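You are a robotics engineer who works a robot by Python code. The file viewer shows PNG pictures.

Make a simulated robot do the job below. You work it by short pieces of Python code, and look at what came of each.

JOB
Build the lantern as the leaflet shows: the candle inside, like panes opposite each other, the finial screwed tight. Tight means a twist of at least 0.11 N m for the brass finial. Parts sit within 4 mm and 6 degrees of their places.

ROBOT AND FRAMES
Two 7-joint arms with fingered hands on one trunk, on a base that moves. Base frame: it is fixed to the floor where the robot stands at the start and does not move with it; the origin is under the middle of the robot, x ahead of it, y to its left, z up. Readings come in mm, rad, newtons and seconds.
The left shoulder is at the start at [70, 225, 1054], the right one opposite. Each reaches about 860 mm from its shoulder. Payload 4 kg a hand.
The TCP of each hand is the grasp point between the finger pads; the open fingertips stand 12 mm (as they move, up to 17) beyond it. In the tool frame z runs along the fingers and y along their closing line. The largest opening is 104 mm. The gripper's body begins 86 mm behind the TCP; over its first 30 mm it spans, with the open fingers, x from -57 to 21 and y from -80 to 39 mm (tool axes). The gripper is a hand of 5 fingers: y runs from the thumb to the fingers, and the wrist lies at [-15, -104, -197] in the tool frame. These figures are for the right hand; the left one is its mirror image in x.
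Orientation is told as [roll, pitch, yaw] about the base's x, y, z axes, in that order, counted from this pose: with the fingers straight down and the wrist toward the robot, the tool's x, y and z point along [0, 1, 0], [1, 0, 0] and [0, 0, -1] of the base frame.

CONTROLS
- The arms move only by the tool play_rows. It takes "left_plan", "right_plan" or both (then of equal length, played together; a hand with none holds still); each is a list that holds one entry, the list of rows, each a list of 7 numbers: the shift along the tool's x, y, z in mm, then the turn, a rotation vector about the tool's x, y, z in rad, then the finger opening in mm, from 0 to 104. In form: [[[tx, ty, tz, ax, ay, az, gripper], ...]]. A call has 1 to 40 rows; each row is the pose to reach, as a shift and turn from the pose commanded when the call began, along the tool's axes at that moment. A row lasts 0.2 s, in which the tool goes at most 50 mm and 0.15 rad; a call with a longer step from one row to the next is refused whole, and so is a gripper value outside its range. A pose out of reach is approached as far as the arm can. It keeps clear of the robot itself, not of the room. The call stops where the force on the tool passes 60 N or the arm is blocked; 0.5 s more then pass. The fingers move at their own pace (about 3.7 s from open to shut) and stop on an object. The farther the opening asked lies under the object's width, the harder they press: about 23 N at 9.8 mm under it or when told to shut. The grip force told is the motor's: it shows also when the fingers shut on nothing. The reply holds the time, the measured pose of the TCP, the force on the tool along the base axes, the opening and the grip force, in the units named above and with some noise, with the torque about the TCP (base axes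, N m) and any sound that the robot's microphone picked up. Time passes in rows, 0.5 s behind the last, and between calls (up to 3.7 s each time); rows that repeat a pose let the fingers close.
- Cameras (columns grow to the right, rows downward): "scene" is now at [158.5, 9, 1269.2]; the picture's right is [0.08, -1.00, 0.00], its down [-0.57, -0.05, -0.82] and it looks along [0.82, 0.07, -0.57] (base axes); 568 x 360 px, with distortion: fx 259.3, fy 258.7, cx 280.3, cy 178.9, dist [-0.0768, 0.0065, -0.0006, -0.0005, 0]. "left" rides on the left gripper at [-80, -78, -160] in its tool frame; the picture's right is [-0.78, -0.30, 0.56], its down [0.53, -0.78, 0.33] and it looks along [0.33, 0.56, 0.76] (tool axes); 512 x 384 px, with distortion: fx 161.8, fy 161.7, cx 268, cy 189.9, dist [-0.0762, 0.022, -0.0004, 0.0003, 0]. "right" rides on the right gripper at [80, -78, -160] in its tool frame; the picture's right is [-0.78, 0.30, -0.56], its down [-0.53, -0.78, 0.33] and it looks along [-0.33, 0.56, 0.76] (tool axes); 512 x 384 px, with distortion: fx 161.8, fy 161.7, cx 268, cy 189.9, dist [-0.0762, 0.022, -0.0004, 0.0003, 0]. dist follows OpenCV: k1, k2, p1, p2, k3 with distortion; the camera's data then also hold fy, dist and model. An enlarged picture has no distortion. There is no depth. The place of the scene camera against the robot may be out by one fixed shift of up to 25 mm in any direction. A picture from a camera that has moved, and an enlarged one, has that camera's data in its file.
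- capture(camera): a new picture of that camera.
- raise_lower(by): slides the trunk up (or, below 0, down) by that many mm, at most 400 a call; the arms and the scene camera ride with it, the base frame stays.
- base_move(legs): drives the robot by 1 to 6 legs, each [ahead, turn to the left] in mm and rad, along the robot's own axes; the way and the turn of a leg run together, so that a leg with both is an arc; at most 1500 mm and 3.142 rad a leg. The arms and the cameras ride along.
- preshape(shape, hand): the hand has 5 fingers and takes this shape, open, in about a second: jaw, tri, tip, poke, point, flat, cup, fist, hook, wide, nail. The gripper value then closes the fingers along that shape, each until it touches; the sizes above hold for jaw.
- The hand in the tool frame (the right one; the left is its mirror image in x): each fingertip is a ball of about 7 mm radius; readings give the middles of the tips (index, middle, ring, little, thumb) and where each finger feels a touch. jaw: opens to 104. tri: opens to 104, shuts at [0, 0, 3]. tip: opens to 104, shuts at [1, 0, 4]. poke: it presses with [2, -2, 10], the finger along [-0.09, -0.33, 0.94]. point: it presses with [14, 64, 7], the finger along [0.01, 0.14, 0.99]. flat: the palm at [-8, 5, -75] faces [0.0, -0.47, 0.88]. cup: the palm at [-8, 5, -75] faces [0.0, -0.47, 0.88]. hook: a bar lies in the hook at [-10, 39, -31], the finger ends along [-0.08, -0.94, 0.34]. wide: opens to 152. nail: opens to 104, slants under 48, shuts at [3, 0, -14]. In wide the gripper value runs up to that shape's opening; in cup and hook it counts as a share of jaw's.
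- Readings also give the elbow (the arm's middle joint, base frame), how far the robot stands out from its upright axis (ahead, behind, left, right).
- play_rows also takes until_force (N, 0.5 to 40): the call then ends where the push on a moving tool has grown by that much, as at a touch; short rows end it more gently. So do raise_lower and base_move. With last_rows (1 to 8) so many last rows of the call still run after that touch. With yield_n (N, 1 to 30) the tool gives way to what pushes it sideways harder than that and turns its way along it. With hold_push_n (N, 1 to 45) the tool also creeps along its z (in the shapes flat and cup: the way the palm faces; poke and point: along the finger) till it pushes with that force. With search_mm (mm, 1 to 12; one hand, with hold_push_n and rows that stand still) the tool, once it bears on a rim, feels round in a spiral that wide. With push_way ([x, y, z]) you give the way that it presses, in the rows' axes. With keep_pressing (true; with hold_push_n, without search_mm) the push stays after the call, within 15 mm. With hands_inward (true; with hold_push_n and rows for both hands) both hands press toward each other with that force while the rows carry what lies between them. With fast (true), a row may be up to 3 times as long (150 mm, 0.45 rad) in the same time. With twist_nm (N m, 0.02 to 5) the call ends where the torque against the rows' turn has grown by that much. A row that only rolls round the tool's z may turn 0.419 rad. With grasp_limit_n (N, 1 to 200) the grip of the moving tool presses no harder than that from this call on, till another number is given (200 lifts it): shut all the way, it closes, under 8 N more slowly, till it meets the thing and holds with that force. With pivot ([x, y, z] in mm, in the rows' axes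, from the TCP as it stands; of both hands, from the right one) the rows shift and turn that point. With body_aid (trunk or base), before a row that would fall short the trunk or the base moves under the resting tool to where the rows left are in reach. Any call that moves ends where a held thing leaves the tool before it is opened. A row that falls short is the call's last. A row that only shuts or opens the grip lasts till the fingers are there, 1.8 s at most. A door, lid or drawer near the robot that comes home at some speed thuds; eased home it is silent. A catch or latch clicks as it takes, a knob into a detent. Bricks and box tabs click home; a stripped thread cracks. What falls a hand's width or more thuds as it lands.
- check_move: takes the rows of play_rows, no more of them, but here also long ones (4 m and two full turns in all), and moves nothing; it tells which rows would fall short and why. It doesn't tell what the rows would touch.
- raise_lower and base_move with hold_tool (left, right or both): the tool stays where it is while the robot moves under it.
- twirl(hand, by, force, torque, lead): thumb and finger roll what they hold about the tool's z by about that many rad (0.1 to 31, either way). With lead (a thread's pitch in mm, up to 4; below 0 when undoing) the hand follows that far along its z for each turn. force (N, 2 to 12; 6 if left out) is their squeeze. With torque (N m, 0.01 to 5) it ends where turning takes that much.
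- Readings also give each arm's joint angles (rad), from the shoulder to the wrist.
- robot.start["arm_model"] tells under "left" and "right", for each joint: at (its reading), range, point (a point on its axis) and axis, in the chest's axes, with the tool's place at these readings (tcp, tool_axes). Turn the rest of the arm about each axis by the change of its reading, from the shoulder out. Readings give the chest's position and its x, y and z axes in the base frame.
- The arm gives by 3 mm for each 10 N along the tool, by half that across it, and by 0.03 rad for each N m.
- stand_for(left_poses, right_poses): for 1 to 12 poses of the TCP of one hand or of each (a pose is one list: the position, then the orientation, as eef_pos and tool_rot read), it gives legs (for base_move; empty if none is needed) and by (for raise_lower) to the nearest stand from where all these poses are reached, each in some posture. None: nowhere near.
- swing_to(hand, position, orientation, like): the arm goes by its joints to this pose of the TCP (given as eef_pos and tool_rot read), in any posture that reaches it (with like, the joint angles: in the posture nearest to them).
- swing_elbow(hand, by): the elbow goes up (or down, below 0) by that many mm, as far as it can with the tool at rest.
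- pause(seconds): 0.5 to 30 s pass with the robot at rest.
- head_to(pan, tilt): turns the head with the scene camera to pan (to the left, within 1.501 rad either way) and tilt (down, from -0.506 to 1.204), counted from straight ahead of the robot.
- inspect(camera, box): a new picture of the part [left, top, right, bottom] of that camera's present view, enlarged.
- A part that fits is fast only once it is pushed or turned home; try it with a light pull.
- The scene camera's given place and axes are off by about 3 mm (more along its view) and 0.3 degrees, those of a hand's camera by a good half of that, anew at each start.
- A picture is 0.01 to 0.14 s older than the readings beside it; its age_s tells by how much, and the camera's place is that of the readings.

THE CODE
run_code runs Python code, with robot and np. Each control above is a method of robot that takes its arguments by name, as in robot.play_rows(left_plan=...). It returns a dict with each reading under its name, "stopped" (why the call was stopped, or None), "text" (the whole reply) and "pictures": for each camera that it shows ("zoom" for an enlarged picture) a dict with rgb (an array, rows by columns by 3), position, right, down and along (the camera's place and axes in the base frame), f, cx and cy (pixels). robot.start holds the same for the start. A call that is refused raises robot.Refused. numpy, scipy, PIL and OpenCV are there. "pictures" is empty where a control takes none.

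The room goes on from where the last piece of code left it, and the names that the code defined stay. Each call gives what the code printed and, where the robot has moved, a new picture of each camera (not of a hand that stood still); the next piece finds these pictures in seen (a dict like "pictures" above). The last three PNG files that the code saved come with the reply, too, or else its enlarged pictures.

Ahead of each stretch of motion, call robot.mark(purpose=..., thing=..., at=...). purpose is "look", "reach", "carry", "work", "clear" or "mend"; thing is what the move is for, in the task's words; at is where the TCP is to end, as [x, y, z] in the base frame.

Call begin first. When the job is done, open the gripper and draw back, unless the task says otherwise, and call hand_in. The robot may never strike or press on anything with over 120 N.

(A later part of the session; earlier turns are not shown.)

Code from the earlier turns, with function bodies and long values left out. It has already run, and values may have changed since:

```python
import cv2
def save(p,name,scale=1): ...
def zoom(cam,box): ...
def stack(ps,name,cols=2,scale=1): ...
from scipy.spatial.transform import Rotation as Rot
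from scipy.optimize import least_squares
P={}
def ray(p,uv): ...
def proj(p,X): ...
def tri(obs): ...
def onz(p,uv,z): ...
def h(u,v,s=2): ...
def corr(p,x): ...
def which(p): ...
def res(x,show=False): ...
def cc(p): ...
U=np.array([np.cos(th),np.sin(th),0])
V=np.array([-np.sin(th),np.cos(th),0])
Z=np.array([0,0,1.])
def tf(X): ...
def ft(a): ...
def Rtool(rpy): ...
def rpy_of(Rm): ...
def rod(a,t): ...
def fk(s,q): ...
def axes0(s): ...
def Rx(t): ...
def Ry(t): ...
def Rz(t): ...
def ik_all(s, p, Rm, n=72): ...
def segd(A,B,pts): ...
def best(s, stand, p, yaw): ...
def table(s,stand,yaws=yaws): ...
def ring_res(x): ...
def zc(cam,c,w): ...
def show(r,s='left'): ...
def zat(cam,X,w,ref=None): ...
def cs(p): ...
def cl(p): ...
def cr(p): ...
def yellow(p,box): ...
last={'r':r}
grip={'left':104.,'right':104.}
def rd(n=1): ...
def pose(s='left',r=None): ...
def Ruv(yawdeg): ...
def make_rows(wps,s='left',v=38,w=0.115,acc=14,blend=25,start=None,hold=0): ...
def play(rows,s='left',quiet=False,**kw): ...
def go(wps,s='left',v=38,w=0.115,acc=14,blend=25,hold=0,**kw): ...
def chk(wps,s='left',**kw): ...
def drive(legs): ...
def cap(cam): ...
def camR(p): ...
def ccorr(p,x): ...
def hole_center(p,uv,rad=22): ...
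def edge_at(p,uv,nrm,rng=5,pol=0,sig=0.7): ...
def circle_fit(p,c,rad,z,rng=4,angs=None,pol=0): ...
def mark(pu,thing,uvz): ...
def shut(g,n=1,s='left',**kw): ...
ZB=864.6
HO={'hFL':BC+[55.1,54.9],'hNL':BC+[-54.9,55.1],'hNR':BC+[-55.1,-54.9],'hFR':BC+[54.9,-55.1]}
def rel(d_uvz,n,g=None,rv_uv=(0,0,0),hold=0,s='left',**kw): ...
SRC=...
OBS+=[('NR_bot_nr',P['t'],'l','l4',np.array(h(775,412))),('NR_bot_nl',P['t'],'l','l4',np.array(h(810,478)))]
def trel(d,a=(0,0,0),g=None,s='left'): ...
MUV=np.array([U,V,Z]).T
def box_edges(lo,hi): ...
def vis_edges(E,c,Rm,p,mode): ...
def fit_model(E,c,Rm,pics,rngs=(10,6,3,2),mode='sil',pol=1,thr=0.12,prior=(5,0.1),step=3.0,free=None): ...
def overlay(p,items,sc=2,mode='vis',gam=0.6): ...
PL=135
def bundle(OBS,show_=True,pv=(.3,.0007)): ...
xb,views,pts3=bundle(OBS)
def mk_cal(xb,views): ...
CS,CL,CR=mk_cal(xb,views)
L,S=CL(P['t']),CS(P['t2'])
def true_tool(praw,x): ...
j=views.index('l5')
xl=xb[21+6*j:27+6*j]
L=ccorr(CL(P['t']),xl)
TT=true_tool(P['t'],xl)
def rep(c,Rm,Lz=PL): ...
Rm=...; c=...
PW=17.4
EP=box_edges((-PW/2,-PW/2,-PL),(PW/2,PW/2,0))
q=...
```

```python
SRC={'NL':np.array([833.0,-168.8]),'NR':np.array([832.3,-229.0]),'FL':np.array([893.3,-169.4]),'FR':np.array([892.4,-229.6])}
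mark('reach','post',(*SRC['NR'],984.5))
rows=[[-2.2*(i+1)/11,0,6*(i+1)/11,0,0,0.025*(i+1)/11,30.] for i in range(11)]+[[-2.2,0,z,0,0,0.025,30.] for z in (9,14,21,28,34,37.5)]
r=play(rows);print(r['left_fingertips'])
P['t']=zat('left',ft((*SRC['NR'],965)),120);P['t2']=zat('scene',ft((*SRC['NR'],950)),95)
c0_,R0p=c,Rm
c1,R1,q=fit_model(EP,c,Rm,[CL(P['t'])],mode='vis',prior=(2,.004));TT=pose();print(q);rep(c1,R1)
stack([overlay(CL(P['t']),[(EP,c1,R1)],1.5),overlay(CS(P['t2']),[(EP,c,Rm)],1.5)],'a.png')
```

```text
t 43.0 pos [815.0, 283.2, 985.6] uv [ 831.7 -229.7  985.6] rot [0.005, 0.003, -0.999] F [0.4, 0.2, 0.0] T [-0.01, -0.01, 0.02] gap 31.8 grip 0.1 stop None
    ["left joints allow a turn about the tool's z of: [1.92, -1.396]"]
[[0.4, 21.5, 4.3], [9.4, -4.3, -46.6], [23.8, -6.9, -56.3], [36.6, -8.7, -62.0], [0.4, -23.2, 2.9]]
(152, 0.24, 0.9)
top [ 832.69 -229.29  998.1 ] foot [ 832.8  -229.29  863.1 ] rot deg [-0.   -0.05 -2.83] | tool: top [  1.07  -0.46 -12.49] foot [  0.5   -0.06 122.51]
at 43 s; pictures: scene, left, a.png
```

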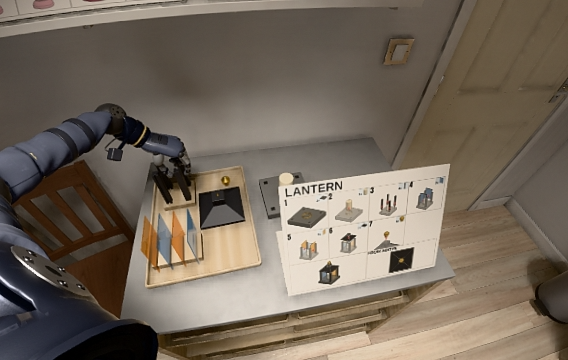

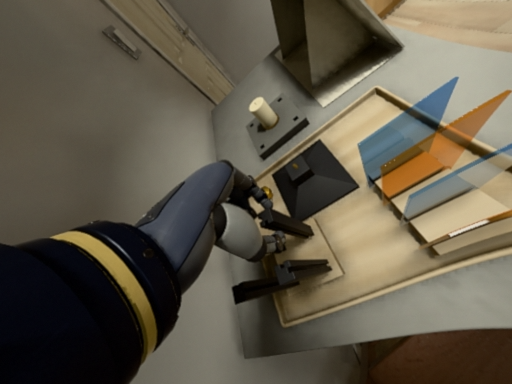

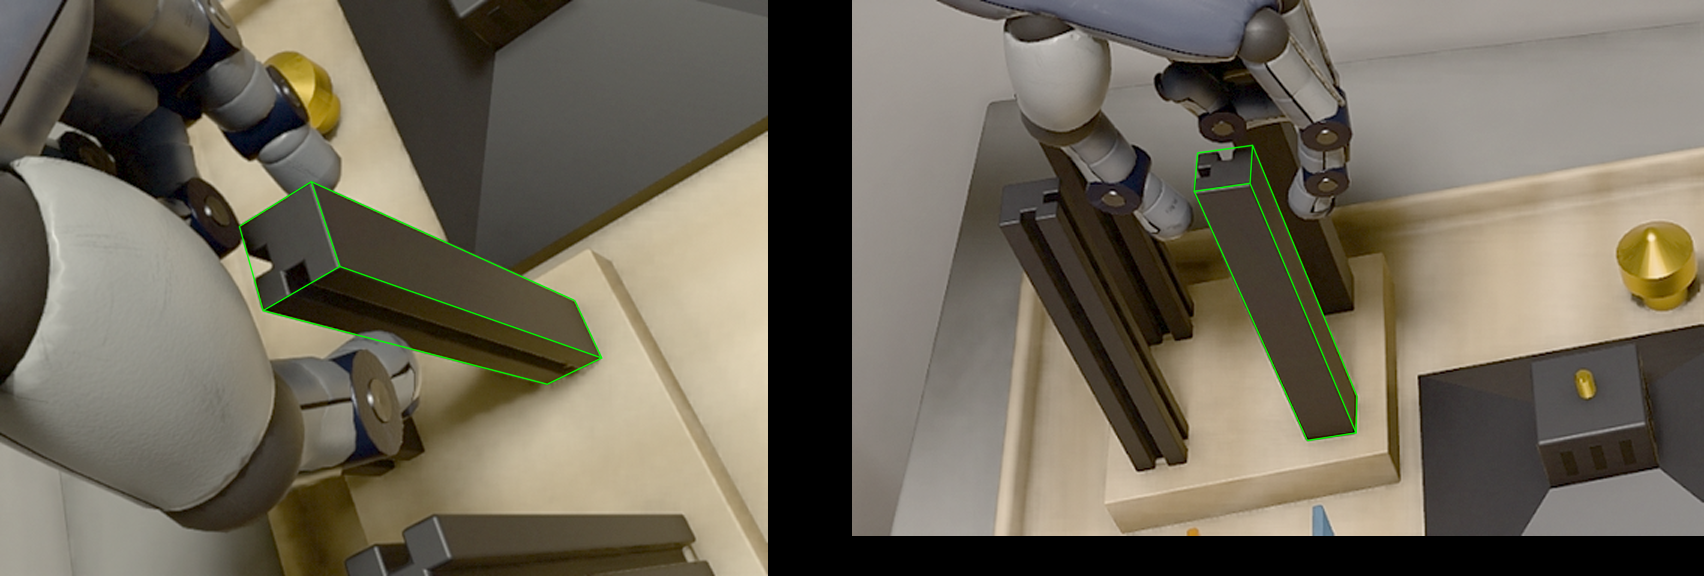

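```python
r=shut(0,2,grasp_limit_n=23);print(r['left_fingertips'])
tc=[t for t in r['left_touch'] if t is not None]
if len(tc)==2 and abs(r['left_torque'][2])<0.09:
    mark('carry','post',(*HO['hFR'],986))
    p0,Rs=pose()
    r=go([(p0+[0,0,85],None,None)],v=25,acc=7);print(r['left_fingertips'])
    X=pose()[0]-[0,0,60]
    P['t']=zat('left',X+[0,0,25],95);P['t2']=zat('scene',X,85)
    save(P['t'],'a.png',2);save(P['t2'],'b.png',2)
```

```text
t 44.9 pos [815.2, 283.2, 985.2] uv [ 831.8 -229.8  985.2] rot [0.005, 0.001, -0.999] F [0.6, 0.3, 0.0] T [-0.02, -0.03, 0.01] gap 12.4 grip 23.1 stop None
    ['left_mean force: [0.16, 0.07, -0.09]', 'left_touch: [[-1.2, 8.0, 3.5], -, -, -, [0.5, -9.7, 2.0]]', "left joints allow a turn about the tool's z of: [1.92, -1.396]"]
[[-2.3, 11.4, 3.5], [9.1, -4.0, -54.7], [24.3, -7.7, -62.0], [36.1, -7.3, -67.3], [0.0, -14.5, 3.0]]
t 46.9 pos [813.3, 282.7, 1070.1] uv [ 830.  -229.1 1070.1] rot [0.004, -0.004, -1.009] F [-0.1, -0.6, 0.2] T [0.01, 0.0, -0.01] gap 12.4 grip 23.0 stop None
    ['left_touch: [[-1.8, 8.1, 4.0], -, -, -, [-0.7, -10.6, 2.0]]', "left joints allow a turn about the tool's z of: [1.92, -1.396]"]
[[-2.3, 11.4, 3.5], [7.8, -3.4, -58.5], [25.2, -5.0, -64.9], [36.9, -5.9, -70.7], [0.0, -14.5, 3.0]]
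at 47 s; pictures: scene, left, a.png, b.png
```

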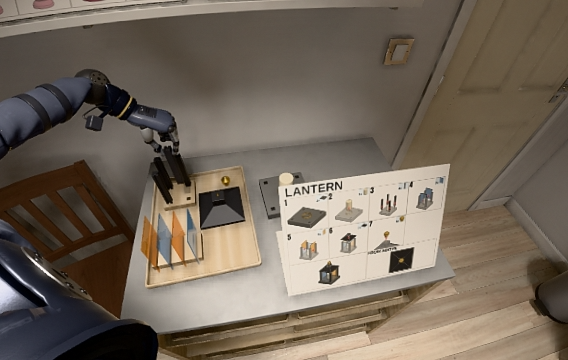

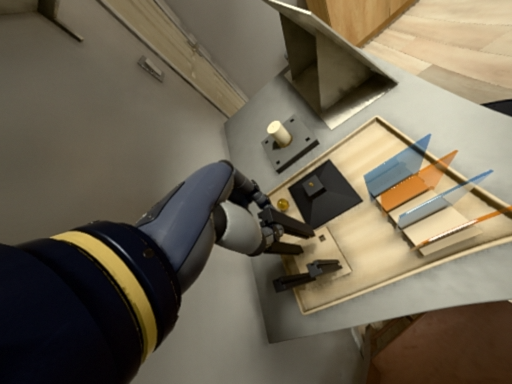

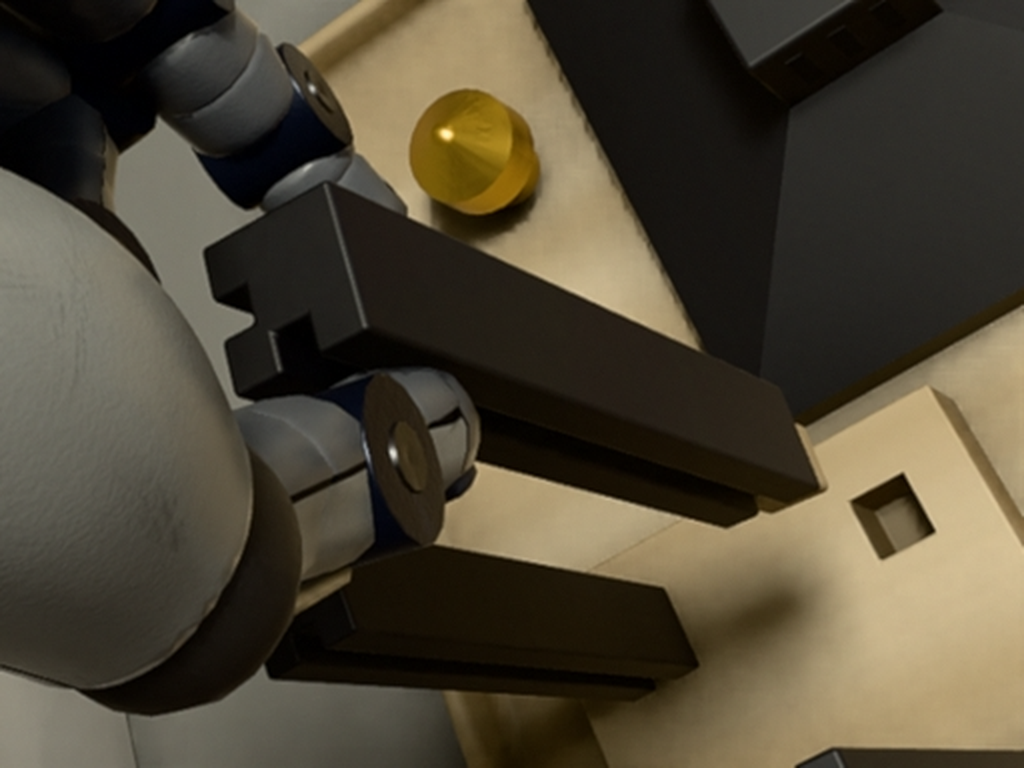

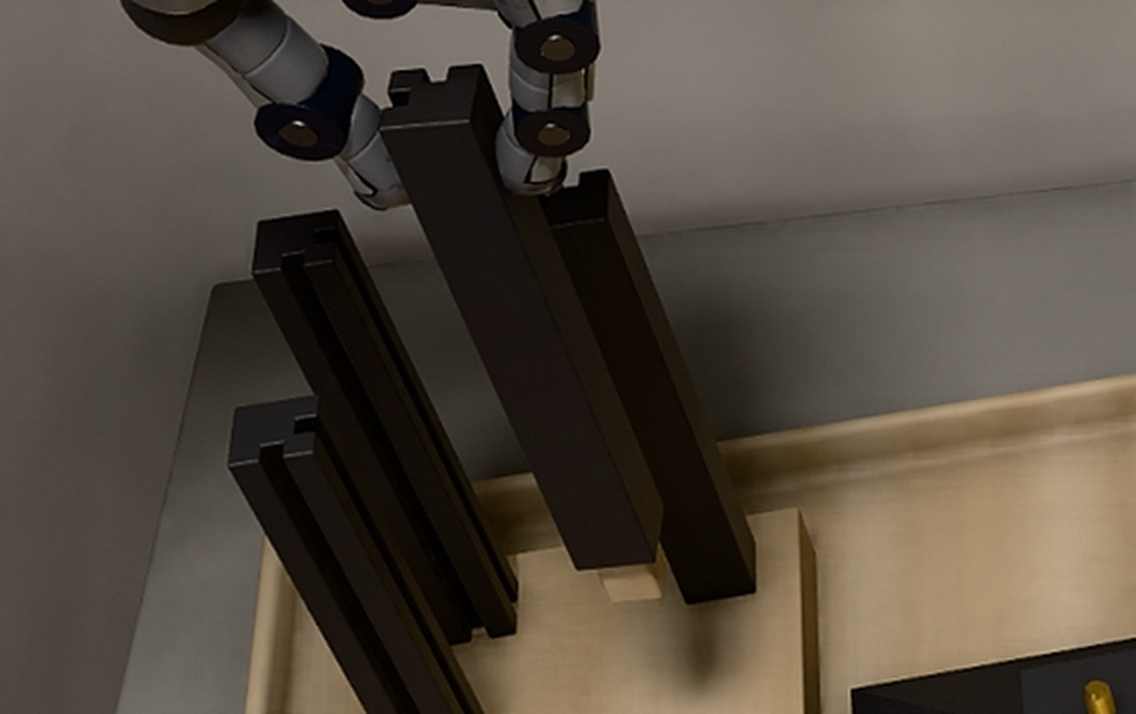

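```python
def sq_edges(cx,cy,hw,z=0,sign=1):
    E=[]
    for n in ([1,0],[0,1],[-1,0],[0,-1]):
        n=np.array(n+[0.]);t=np.array([-n[1],n[0],0]);m=np.array([cx,cy,z])+n*hw
        E.append((m-t*hw*.85,m+t*hw*.85,Z+1e-3*sign*n,-Z+1e-3*sign*n))
    return [(A,B,n1*1e3,n2*1e3) for A,B,n1,n2 in E]
def holes_E(hw,which_=((1,1),(1,-1),(-1,1),(-1,-1))): return sum([sq_edges(55*a,55*b,hw) for a,b in which_],[])
BC=np.array([782.9,-539.5]);ZB=864.8;Bc=ft((*BC,ZB));BR=MUV@Rz(np.radians(-0.02))
# hole size from the close views
pl=[ccorr(CL(o[1]),xb[21+6*views.index('l3'):27+6*views.index('l3')]) for o in OBS if o[3]=='l3']
for hw in(5.2,5.35,5.5,5.65):
    c_,R_,q=fit_model(holes_E(hw),Bc,BR,pl,rngs=(4,2));print(hw,q,tf(c_))
EH=holes_E(5.4)
EBt=[e for e in box_edges((-74.8,-74.8,-25),(74.8,74.8,0))]
def collect(p,items,rng,step=3.0,thr=0.12):
    Hh,Ww=p['rgb'].shape[:2];d=[]
    for E,c,Rm,mode,pol in items:
        for A,B,k,no in vis_edges(E,c,Rm,p,mode):
            Ln=np.linalg.norm(B-A);n=min(max(int(Ln/step),5),20)
            for t in (np.arange(n)+.5)/n:
                X=A+(B-A)*t;uv=proj(p,[c+Rm@X,c+Rm@(X+(B-A)/Ln),c+Rm@(X+no)])
                if not(8<uv[0,0]<Ww-8 and 8<uv[0,1]<Hh-8): continue
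                tg=uv[1]-uv[0];tg/=np.linalg.norm(tg);nr=np.array([-tg[1],tg[0]])
                if nr@(uv[2]-uv[0])<0: nr=-nr
                e,m=edge_at(p,uv[0],nr,rng,pol if k==1 else 0)
                if m>thr and abs((e-uv[0])@nr)<rng-.2: d.append(np.r_[c+Rm@X,e,nr])
    return np.array(d)
def localize(pics,items,rngs=(10,5,2.5),prior=(1.0,.003)):
    x=np.zeros(6);pw=np.array([prior[0]]*3+[prior[1]]*3)
    for rng in rngs:
        D=[(p,collect(ccorr(p,x),items,rng)) for p in pics];D=[(p,d) for p,d in D if len(d)]
        f=lambda x:np.concatenate([((proj(ccorr(p,x),d[:,:3])-d[:,3:5])*d[:,5:7]).sum(1) for p,d in D]+[x/pw*.3]*8)
        sol=least_squares(f,x,loss='cauchy',f_scale=max(rng/5,.5),x_scale=pw);x=sol.x
    e=np.abs(sol.fun[:-48]);print('loc',x[:3].round(2),(x[3:]*1e3).round(1),len(e),np.median(e).round(2),np.mean(e<1).round(2))
    return x
HO={'hFL':BC+[55,55],'hNL':BC+[-55,55],'hNR':BC+[-55,-55],'hFR':BC+[55,-55]}
SP={'NL':(ft((832.95,-168.81,998.62)),MUV@Rot.from_euler('zyx',[-1.29,-.33,0],degrees=True).as_matrix()),
    'FR':(ft((892.33,-229.58,998.73)),MUV@Rot.from_euler('zyx',[-.74,-.4,0],degrees=True).as_matrix())}
pa=[zat('left',Bc,85),zat('left',ft((850,-170,950)),95),P['t']]
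xl=localize([CL(p) for p in pa],[(EH,Bc,BR,'sil',1)]+[(EP,*SP[k],'vis',1) for k in SP])
TT=true_tool(P['t'],xl);print(tf(TT[0]),rpy_of(TT[1]))
L,S=ccorr(CL(P['t']),xl),CS(P['t2'])
c,Rm,q=fit_model(EP,TT[0]+TT[1]@[0,-1,-13],MUV@Rz(np.radians(-5)),[L,S],mode='vis',rngs=(16,10,6,3,2));print(q);rep(c,Rm)
for a,b in [((826,489),(612,602)),((803,425),(661,597))]:
    X,e=tri([(L,h(*a)),(S,h(*b))]);print('tenon corner',Rm.T@(X-c),e)
ET=box_edges((-5.2,-5.2,-PL-15),(5.2,5.2,-PL))
stack([overlay(L,[(EP,c,Rm),(ET,c,Rm)],1.5),overlay(S,[(EP,c,Rm),(ET,c,Rm)],1.5)],'a.png')
c_,R_,q=fit_model(EP,ft((*SRC['FL'],998.7)),SP['FR'][1],[ccorr(CL(pa[1]),xl),S],mode='vis',rngs=(5,3,2));print('FL',q);rep(c_,R_);SP['FL']=(c_,R_)
```

```text
5.2 (28, 0.08, 0.91) [ 782.1   -538.679  864.11 ]
5.35 (29, 0.12, 0.91) [ 782.012 -538.719  865.955]
5.5 (36, 0.18, 0.76) [ 782.37  -538.95   864.255]
5.65 (38, 0.3, 0.95) [ 782.567 -539.113  864.354]
loc [1.36 1.15 0.37] [-0.9 -2.7 -0.5] 314 0.38 0.78
[ 830.192 -228.058 1068.909] [ 0.006 -0.005 -1.007]
(272, 0.24, 0.91)
top [ 829.95 -228.23 1084.34] foot [ 829.74 -227.94  949.34] rot deg [ 0.13  0.09 -5.95] | tool: top [ -0.14   0.26 -15.43] foot [ -1.18  -0.69 119.56]
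tenon corner [  -5.207    5.6   -150.41 ] [0.06, 0.06]
tenon corner [  -5.92    -5.624 -149.752] [0.06, 0.06]
FL (289, 0.29, 0.76)
top [ 892.58 -169.84  998.85] foot [ 895.08 -170.48  863.87] rot deg [-0.27 -1.06 -5.55] | tool: top [ 59.57 -61.03  70.12] foot [ 61.27 -61.15 205.11]
at 47 s; pictures: a.png
```

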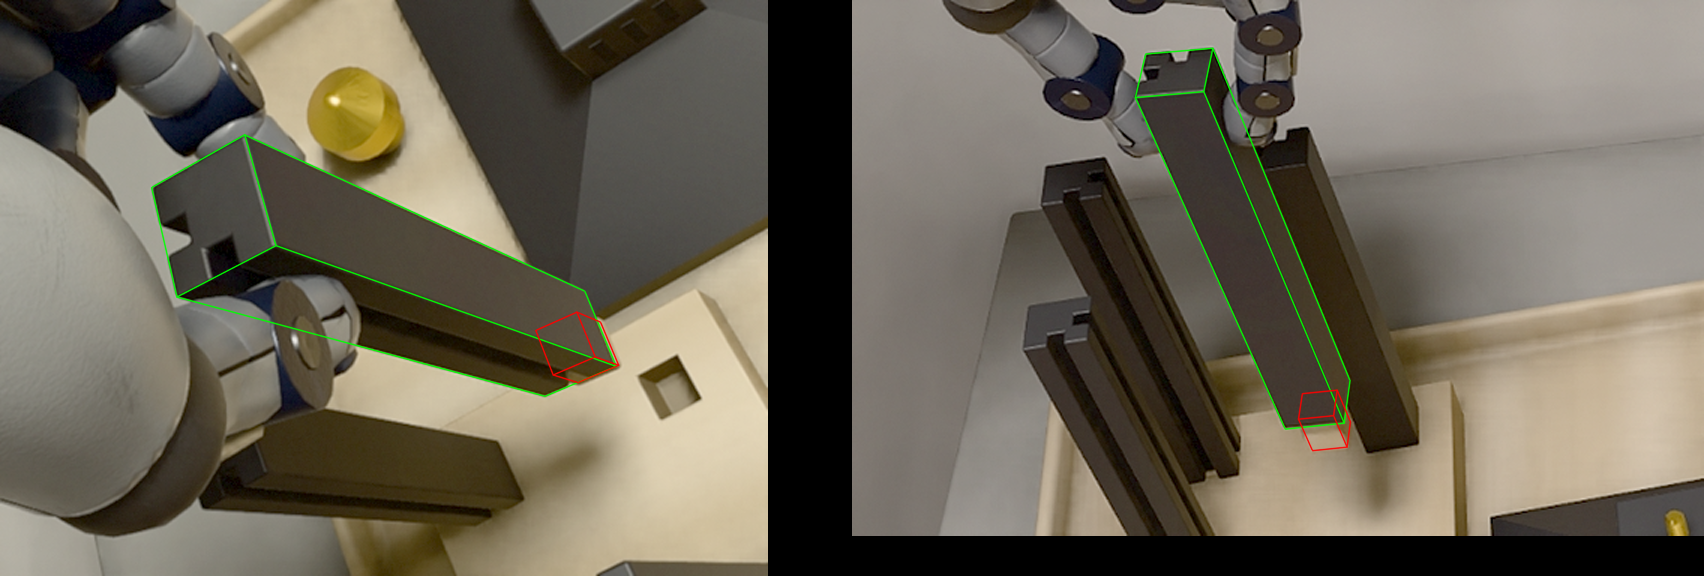

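```python
for hw in(5.65,5.8,5.95,6.1):
    c_,R_,q=fit_model(holes_E(hw),Bc,BR,pl,rngs=(4,2),step=1.5);print(hw,q,tf(c_))
def inhand(c,Rm): return TT[1].T@(c-TT[0]),TT[1].T@Rm
def tool_for(IH,c,Rm):
    Rt=Rm@IH[1].T;return c-Rt@IH[0],Rt
IH=inhand(c,Rm)
LTL=np.array([622,-479,1104.]);LTR=np.array([587,-888,1104.]);LBL=np.array([474,-468,840.])
leafpts=np.array([ft(LTL+(LTR-LTL)*t) for t in np.linspace(0,1,42)]+[ft(LTL+(LBL-LTL)*t) for t in np.linspace(0,1,25)])
shelfpts=np.array([ft((816+0.075*(v_+847),v_,1380)) for v_ in range(-850,400,10)])
def chest(): r=last['r'];return np.array(r['chest position']),np.array(r['chest axes']).T
def swivel(Sh,E,W):
    d=(W-Sh)/np.linalg.norm(W-Sh);dn=-Z+d*d[2];dn/=np.linalg.norm(dn);lf=np.cross(d,dn);e=E-Sh
    return np.degrees(np.arctan2(e@lf,e@dn))
def armstate(q=None):
    cp,cR=chest();q=np.array(q if q is not None else last['r']['left_joint angles']);_,_,pts=fk('left',q);pts=pts@cR.T+cp
    print('q',q,'swivel %.0f'%swivel(pts[1],pts[3],pts[5]),'elbow',tf(pts[3]).round(),'leaf %.0f shelf %.0f'%(segd(pts[3],pts[5],leafpts),segd(pts[3],pts[5],shelfpts)),'chest',cp)
for q in([0.7,0.672,-0.672,1.141,1.321,-1.012,-0.771],[-0.033,1.183,-0.602,1.953,1.054,-0.55,-0.194],[0.096,1.349,-0.234,1.272,2.021,-1.124,-1.288],None): armstate(q)
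def armopts(p,Rm):
    cp,cR=chest()
    for mg,q,E,W,Sh in ik_all('left',cR.T@(p-cp),cR.T@Rm,24):
        E,W,Sh=[cR@a+cp for a in(E,W,Sh)];sw=swivel(Sh,E,W)
        if q[5]<0 and 0<sw<110: print('  sw %.0f mg %.2f leaf %.0f shelf %.0f'%(sw,mg,segd(E,W,leafpts),segd(E,W,shelfpts)),q.round(2))
pt,Rt=tool_for(IH,ft((*HO['hFR'],ZB+PL)),BR@Rz(np.pi/2));print(tf(pt),rpy_of(Rt));armopts(pt,Rt)
chk([(pt+[0,0,80],Rt,None),(pt+[0,0,22],None,None),(pt,None,None)])
```

```text
5.65 (54, 0.2, 0.97) [ 782.51  -539.116  864.372]
5.8 (59, 0.17, 0.83) [ 782.636 -539.231  864.261]
5.95 (70, 0.2, 0.57) [ 782.722 -539.279  865.715]
6.1 (72, 0.38, 0.64) [ 782.921 -539.46   865.195]
q [ 0.7    0.672 -0.672  1.141  1.321 -1.012 -0.771] swivel 58 elbow [ 604. -196. 1160.] leaf 168 shelf 255 chest [ 297.2 -197.8 1353.7]
q [-0.033  1.183 -0.602  1.953  1.054 -0.55  -0.194] swivel 92 elbow [ 551.   -2. 1218.] leaf 201 shelf 360 chest [ 297.2 -197.8 1353.7]
q [ 0.096  1.349 -0.234  1.272  2.021 -1.124 -1.288] swivel 89 elbow [ 575.    2. 1279.] leaf 433 shelf 164 chest [ 297.2 -197.8 1353.7]
q [ 0.002  1.482 -0.157  1.339  2.145 -1.14  -1.278] swivel 94 elbow [ 575.   12. 1321.] leaf 451 shelf 115 chest [ 297.2 -197.8 1353.7]
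[ 837.734 -594.254  984.369] [ 0.008 -0.007  0.667]
  sw 15 mg 0.52 leaf 52 shelf 225 [ 0.76  0.12 -0.23  1.08 -0.28 -1.42  0.93]
  sw 30 mg 0.56 leaf 66 shelf 225 [ 0.8   0.24 -0.46  1.08 -0.08 -1.44  1.07]
  sw 45 mg 0.57 leaf 84 shelf 225 [ 0.88  0.35 -0.71  1.08  0.13 -1.44  1.21]
  sw 60 mg 0.60 leaf 102 shelf 225 [ 0.98  0.44 -0.98  1.08  0.33 -1.41  1.35]
  sw 75 mg 0.66 leaf 118 shelf 225 [ 1.11  0.49 -1.27  1.08  0.53 -1.35  1.48]
  sw 90 mg 0.74 leaf 132 shelf 222 [ 1.26  0.51 -1.57  1.08  0.72 -1.27  1.59]
  sw 105 mg 0.70 leaf 139 shelf 209 [ 1.41  0.5  -1.87  1.08  0.91 -1.17  1.69]
20 every row is in reach
left fingertips at the last pose, as now bent (base frame): [[1040.0, -6.0, 980.0], [1022.0, -8.0, 1042.0], [1010.0, 4.0, 1049.0], [1001.0, 13.0, 1055.0], [1018.0, -20.0, 982.0]]
at 47 s; pictures: scene
```

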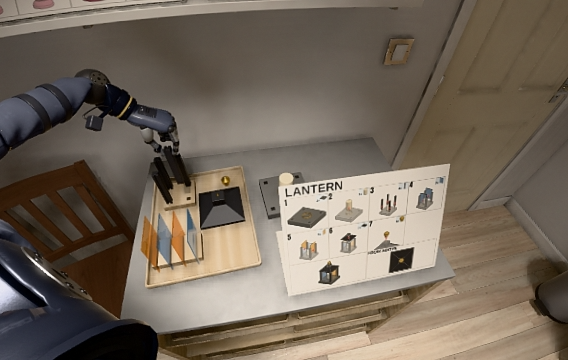

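```python
EH=holes_E(5.7);ET=box_edges((-5.5,-5.5,-PL-15),(5.5,5.5,-PL))
r=go([(pt+[0,0,80]+3*U,Rt,None),(pt+[0,0,23],None,None)],blend=30,acc=10);armstate()
SG={'hFL':(1,1),'hFR':(1,-1),'hNL':(-1,1),'hNR':(-1,-1)}
placed={}
def base_items(): return [(holes_E(5.7,[SG[k] for k in SG if k not in placed]),Bc,BR,'sil',1),(EBt,Bc,BR,'vis',0)]+[(EP,*placed[k],'vis',1) for k in placed]
def post_look(hk,img=True):
    global TT,xl,L,S,c,Rm
    p0,Rs=pose();ref=cap('left')
    pa=[zat('left',p0-[0,0,45],100,ref)]+[zat('left',ft((*HO[k],ZB+(60 if k in placed else 0))),110 if k in placed else 85,ref) for k in HO if k!=hk]
    xl=localize([CL(p) for p in pa],base_items());TT=true_tool(pa[0],xl)
    L=ccorr(CL(pa[0]),xl);S=CS(zat('scene',p0-[0,0,60],80))
    c,Rm,q=fit_model(EP,TT[0]+TT[1]@IH[0],TT[1]@IH[1],[L,S],mode='vis',rngs=(12,6,3,2));print(q,'true-read',tf(TT[0]-p0).round(2));rep(c,Rm,PL+15)
    print('tip off hole',(tf(c-Rm[:,2]*(PL+15))-np.r_[HO[hk],ZB]).round(2))
    if img: stack([overlay(p,[(EP,c,Rm),(ET,c,Rm),(EH,Bc,BR),(EBt,Bc,BR)],1.5) for p in(L,S)],'a.png')
post_look('hFR')
```

```text
t 51.4 pos [1031.4, -11.8, 1005.9] uv [ 842.3 -595.4 1005.9] rot [0.011, -0.004, 0.675] F [0.1, -0.8, -0.8] T [-0.05, 0.01, -0.02] gap 12.4 grip 23.3 stop None
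    ['left_touch: [[-2.5, 7.8, 3.9], -, -, -, [-2.0, -10.0, 1.9]]', "left joints allow a turn about the tool's z of: [1.92, -0.698]"]
q [ 0.92   0.37  -0.744  1.098  0.171 -1.482  1.213] swivel 47 elbow [ 597. -313. 1177.] leaf 100 shelf 203 chest [ 297.5 -199.1 1354.7]
loc [ 0.05 -0.31  0.49] [ 0.8  1.8 -2.5] 209 1.01 0.49
(295, 0.25, 0.94) true-read [ 0.54 -0.41 -0.5 ]
top [ 840.53 -596.64 1021.59] foot [ 840.95 -597.62  871.59] rot deg [-0.37 -0.16 92.17] | tool: top [ -0.55  -2.28 -16.2 ] foot [ -2.75  -2.6  133.78]
tip off hole [ 3.05 -3.12  6.79]
at 51 s; pictures: scene, left, a.png
```

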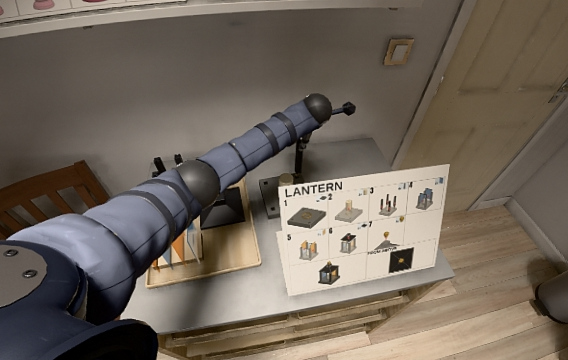

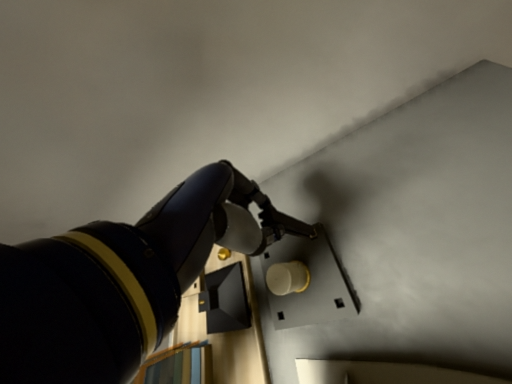

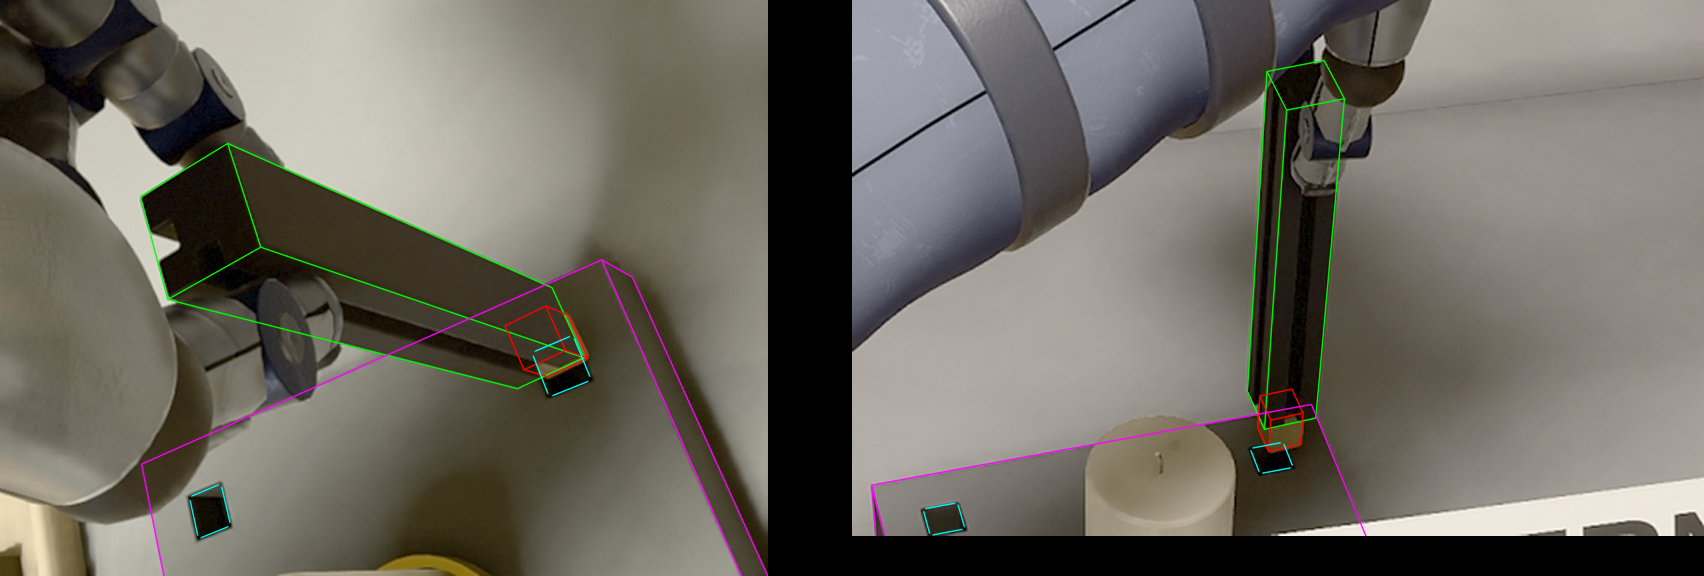

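```python
pa=[CL(zat('left',ft((*HO[k],ZB)),85)) for k in HO]
for hw in(6.0,6.2,6.4,6.6):
    print(hw,end=' ');localize(pa,[(holes_E(hw),Bc,BR,'sil',1)])
for hb in (74.6,74.9,75.2):
    print(hb,end=' ');localize(pa,[(holes_E(6.25),Bc,BR,'sil',1),(box_edges((-hb,-hb,-25),(hb,hb,0)),Bc,BR,'vis',0)])
sb=CS(zat('scene',ft((800,-530,ZB)),70))
localize([sb],[(holes_E(6.25,[(1,1),(-1,1),(1,-1)]),Bc,BR,'sil',1)],rngs=(3,2))
print(tf(fit_model(holes_E(6.25,[(1,1),(-1,1),(1,-1)]),Bc,BR,[sb],rngs=(3,2),step=1.5,free=[3,3,.01,1e-4,1e-4,.02])[0]))
stack([overlay(pa[1],[(holes_E(6.25),Bc,BR)],1.5),overlay(sb,[(holes_E(6.25),Bc,BR)],1.5)],'a.png')
```

```text
6.0 loc [ 0.3  -0.39  0.12] [ 1.8  1.7 -2.4] 76 0.76 0.59
6.2 loc [ 0.35 -0.53  0.25] [ 0.7  2.  -1.1] 75 0.29 0.92
6.4 loc [ 0.26 -0.46  0.06] [ 1.1  2.5 -0.7] 75 0.24 0.97
6.6 loc [ 0.78 -0.6  -0.28] [0.6 1.1 0. ] 74 0.74 0.64
74.6 loc [0.64 0.56 0.52] [ 3.1  1.7 -0.3] 194 0.42 0.81
74.9 loc [ 0.46 -0.5   0.14] [ 0.9  1.9 -0.4] 196 0.26 0.85
75.2 loc [ 0.1  -1.28 -0.48] [-0.2  2.8 -0.3] 192 0.44 0.82
loc [-0.08  0.11 -0.17] [0.4 0.2 0.5] 49 0.25 0.94
[ 782.698 -539.355  864.8  ]
at 51 s; pictures: a.png
```

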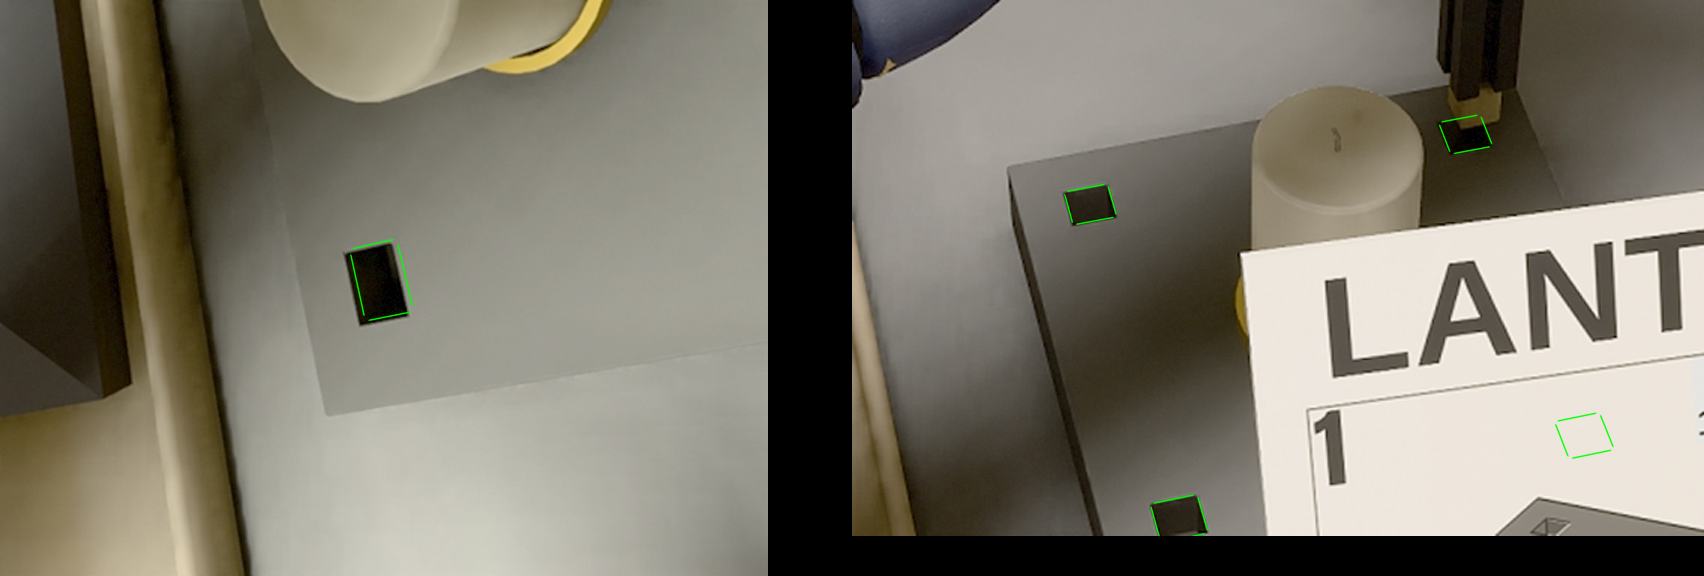

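```python
HW=6.3;EH=holes_E(HW);EBt=box_edges((-74.9,-74.9,-25),(74.9,74.9,0));ET=box_edges((-5.8,-5.8,-PL-15),(5.8,5.8,-PL))
def base_items(): return [(holes_E(HW,[SG[k] for k in SG if k not in placed]),Bc,BR,'sil',1),(EBt,Bc,BR,'vis',0)]+[(EP,*placed[k],'vis',1) for k in placed]
def servo(ct,Rt_,n=3,**kw):
    global IH
    IH=inhand(c,Rm);pt,Rt=tool_for(IH,ct,Rt_)
    d=TT[1].T@(pt-TT[0]);a=Rot.from_matrix(TT[1].T@Rt).as_rotvec();print('servo',d.round(2),a.round(4))
    f=(1-np.cos(np.pi*np.arange(1,n+1)/n))/2
    return play([[float(x) for x in np.r_[d*t,a*t,grip['left']]] for t in f],**kw)
post_look('hFR',False)
RP=BR@Rz(np.pi/2)
r=servo(ft((*HO['hFR'],ZB+PL+17.5)),RP)
post_look('hFR')
```

```text
loc [ 0.6  -0.26  0.26] [ 1.1  1.2 -0.9] 214 0.23 0.85
(295, 0.23, 0.92) true-read [ 0.34 -0.8  -0.55]
top [ 840.64 -596.71 1021.05] foot [ 840.94 -597.63  871.06] rot deg [-0.35 -0.11 92.13] | tool: top [ -0.23  -1.94 -15.72] foot [ -2.56  -2.38 134.26]
tip off hole [ 3.04 -3.13  6.26]
servo [ 2.39 -2.6   3.76] [0.001 0.006 0.037]
t 52.6 pos [1024.5, -11.6, 1002.6] uv [ 836.7 -591.3 1002.6] rot [0.017, -0.005, 0.632] F [-0.1, -0.4, -0.2] T [-0.02, 0.02, 0.02] gap 12.4 grip 23.2 stop None
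    ['left_touch: [[-2.2, 8.4, 4.1], -, -, -, [-1.8, -9.3, 2.2]]', "left joints allow a turn about the tool's z of: [1.92, -0.873]"]
loc [0.58 0.52 0.3 ] [ 0.5  0.6 -1.4] 209 0.23 0.89
(296, 0.24, 0.92) true-read [-0.36 -0.26 -0.81]
top [ 837.41 -593.09 1016.64] foot [ 837.89 -593.24  866.64] rot deg [-0.06 -0.18 89.95] | tool: top [ -1.32   1.09 -14.86] foot [ -3.82   0.73 135.12]
tip off hole [-0.01  1.26  1.84]
at 53 s; pictures: scene, left, a.png
```

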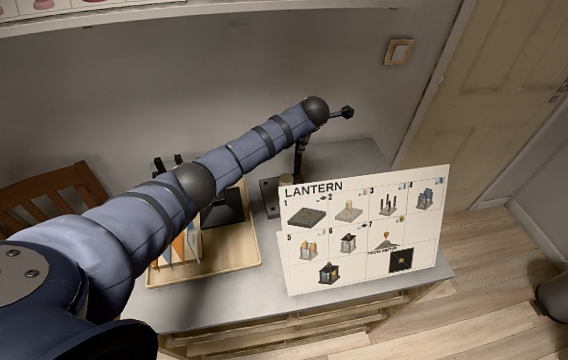

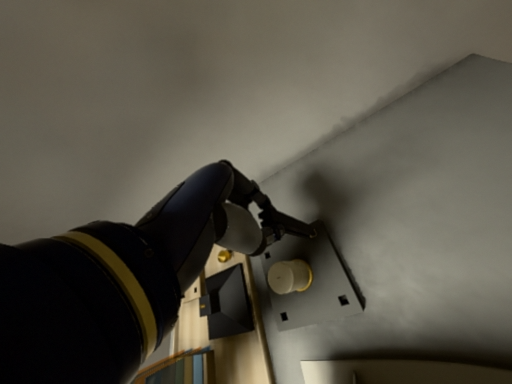

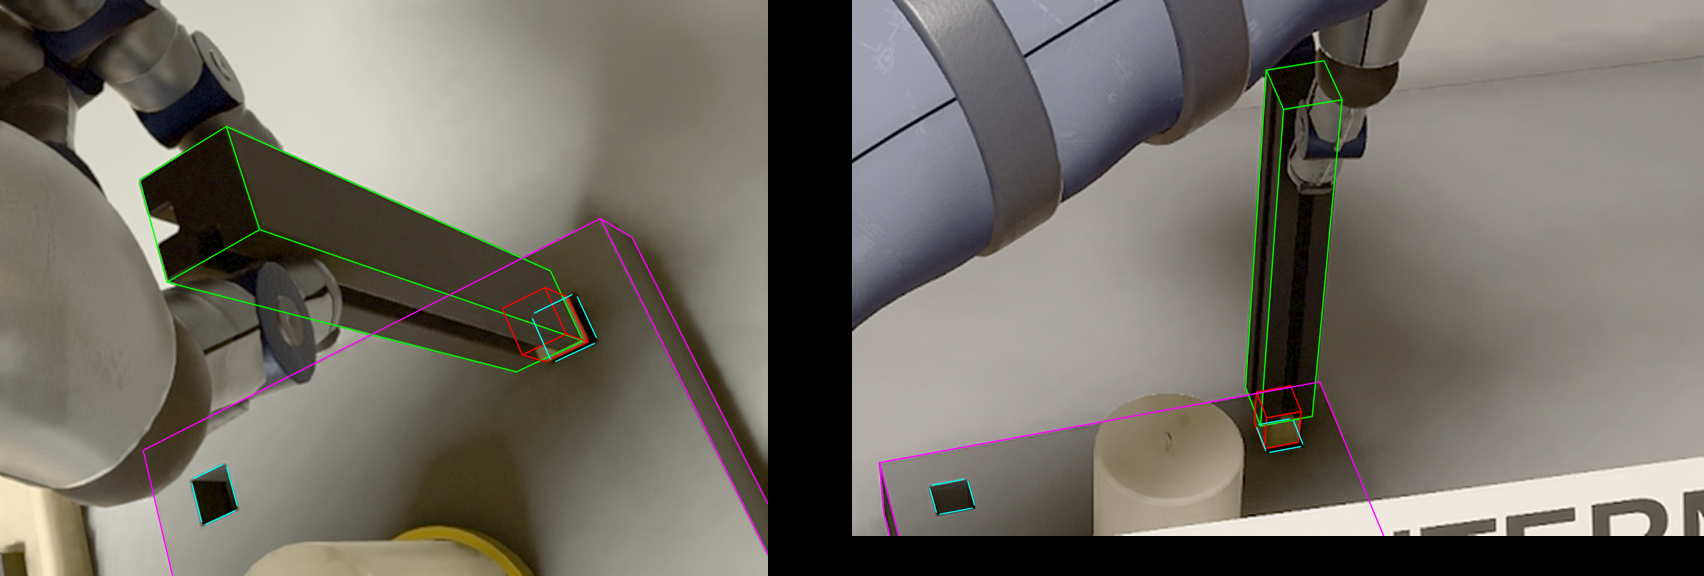

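```python
def rows_uv(ds,g=None,rv=None):
    p0,Rs=pose();g=grip['left'] if g is None else g
    a=np.zeros(3) if rv is None else Rs.T@ft(rv)
    return [[float(x) for x in np.r_[Rs.T@ft(d),a,g]] for d in ds]
r=play(rows_uv([(0,-1.1,-0.5)]+[(0,-1.1,-z) for z in (2,4,6.5,9,12,15,18)]),until_force=6)
post_look('hFR')
```

```text
t 54.7 pos [1026.8, -12.6, 985.4] uv [ 838.  -593.4  985.4] rot [0.017, -0.005, 0.632] F [0.1, 0.4, 0.2] T [-0.02, 0.03, 0.03] gap 12.4 grip 22.5 stop None
    ['left_touch: [[-2.6, 7.6, 3.4], -, -, -, [-2.0, -9.9, 1.6]]', "left joints allow a turn about the tool's z of: [1.92, -0.698]"]
loc [ 0.53 -0.2   0.56] [0.3 1.5 0.7] 182 0.22 0.85
(298, 0.25, 0.92) true-read [ 0.31 -0.55 -0.79]
top [ 837.87 -594.23  999.57] foot [ 837.98 -594.37  849.57] rot deg [-0.05 -0.04 89.69] | tool: top [  0.01  -0.42 -14.97] foot [ -2.55  -0.95 135.01]
tip off hole [  0.08   0.13 -15.23]
at 55 s; pictures: scene, left, a.png
```

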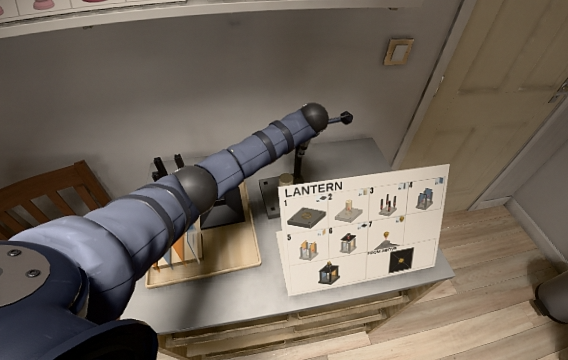

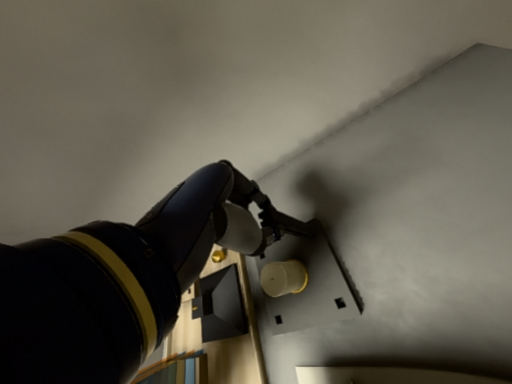

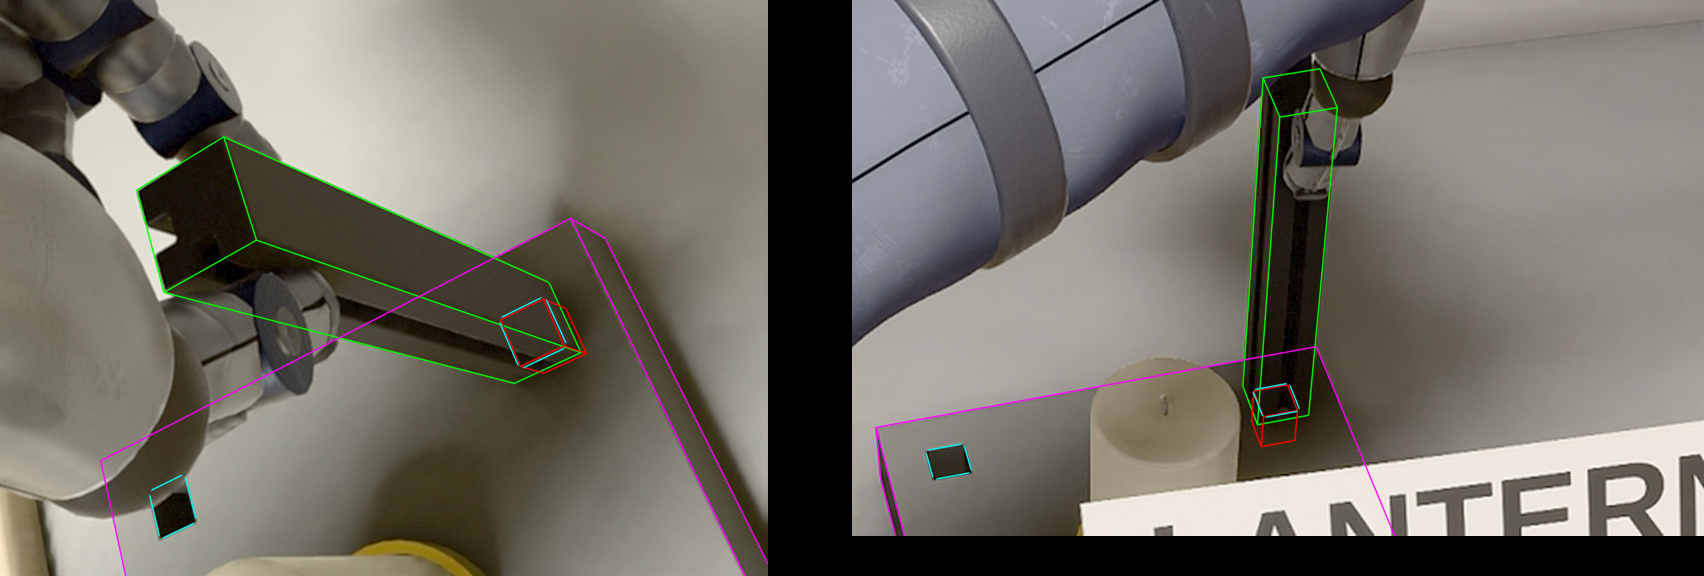

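```python
mark('work','post',(*HO['hFR'],984))
r=play(rows_uv([(0,0,-z) for z in (1,2,3,4,5,6,7)]),until_force=14)
post_look('hFR',False);print(r['left_fingertips'])
```

```text
t 56.3 pos [1026.0, -11.9, 985.2] uv [ 837.8 -592.4  985.2] rot [0.011, -0.01, 0.634] F [-0.5, 0.2, 8.5] T [-0.01, 0.02, 0.02] gap 12.4 grip 22.8 stop None
    ['left_touch: [[-2.5, 8.0, 4.0], -, -, -, [-0.9, -10.1, 1.8]]', "left joints allow a turn about the tool's z of: [1.745, -0.698]"]
loc [ 0.06 -0.55 -0.25] [ 3.2  0.1 -0.5] 188 0.23 0.88
(158, 0.32, 0.76) true-read [ 0.82 -0.73  0.44]
top [ 839.79 -593.18  997.99] foot [ 839.61 -592.2   848.  ] rot deg [ 0.37  0.07 70.32] | tool: top [  0.04   1.35 -12.34] foot [ -0.44  -0.69 137.65]
tip off hole [  1.71   2.3  -16.8 ]
[[-2.3, 11.4, 3.5], [7.8, -3.4, -58.5], [25.2, -5.0, -64.9], [36.9, -5.9, -70.7], [-0.8, -14.3, 2.0]]
at 56 s; pictures: scene, 231_zoom.png, 232_zoom.png, 234_zoom.png
```

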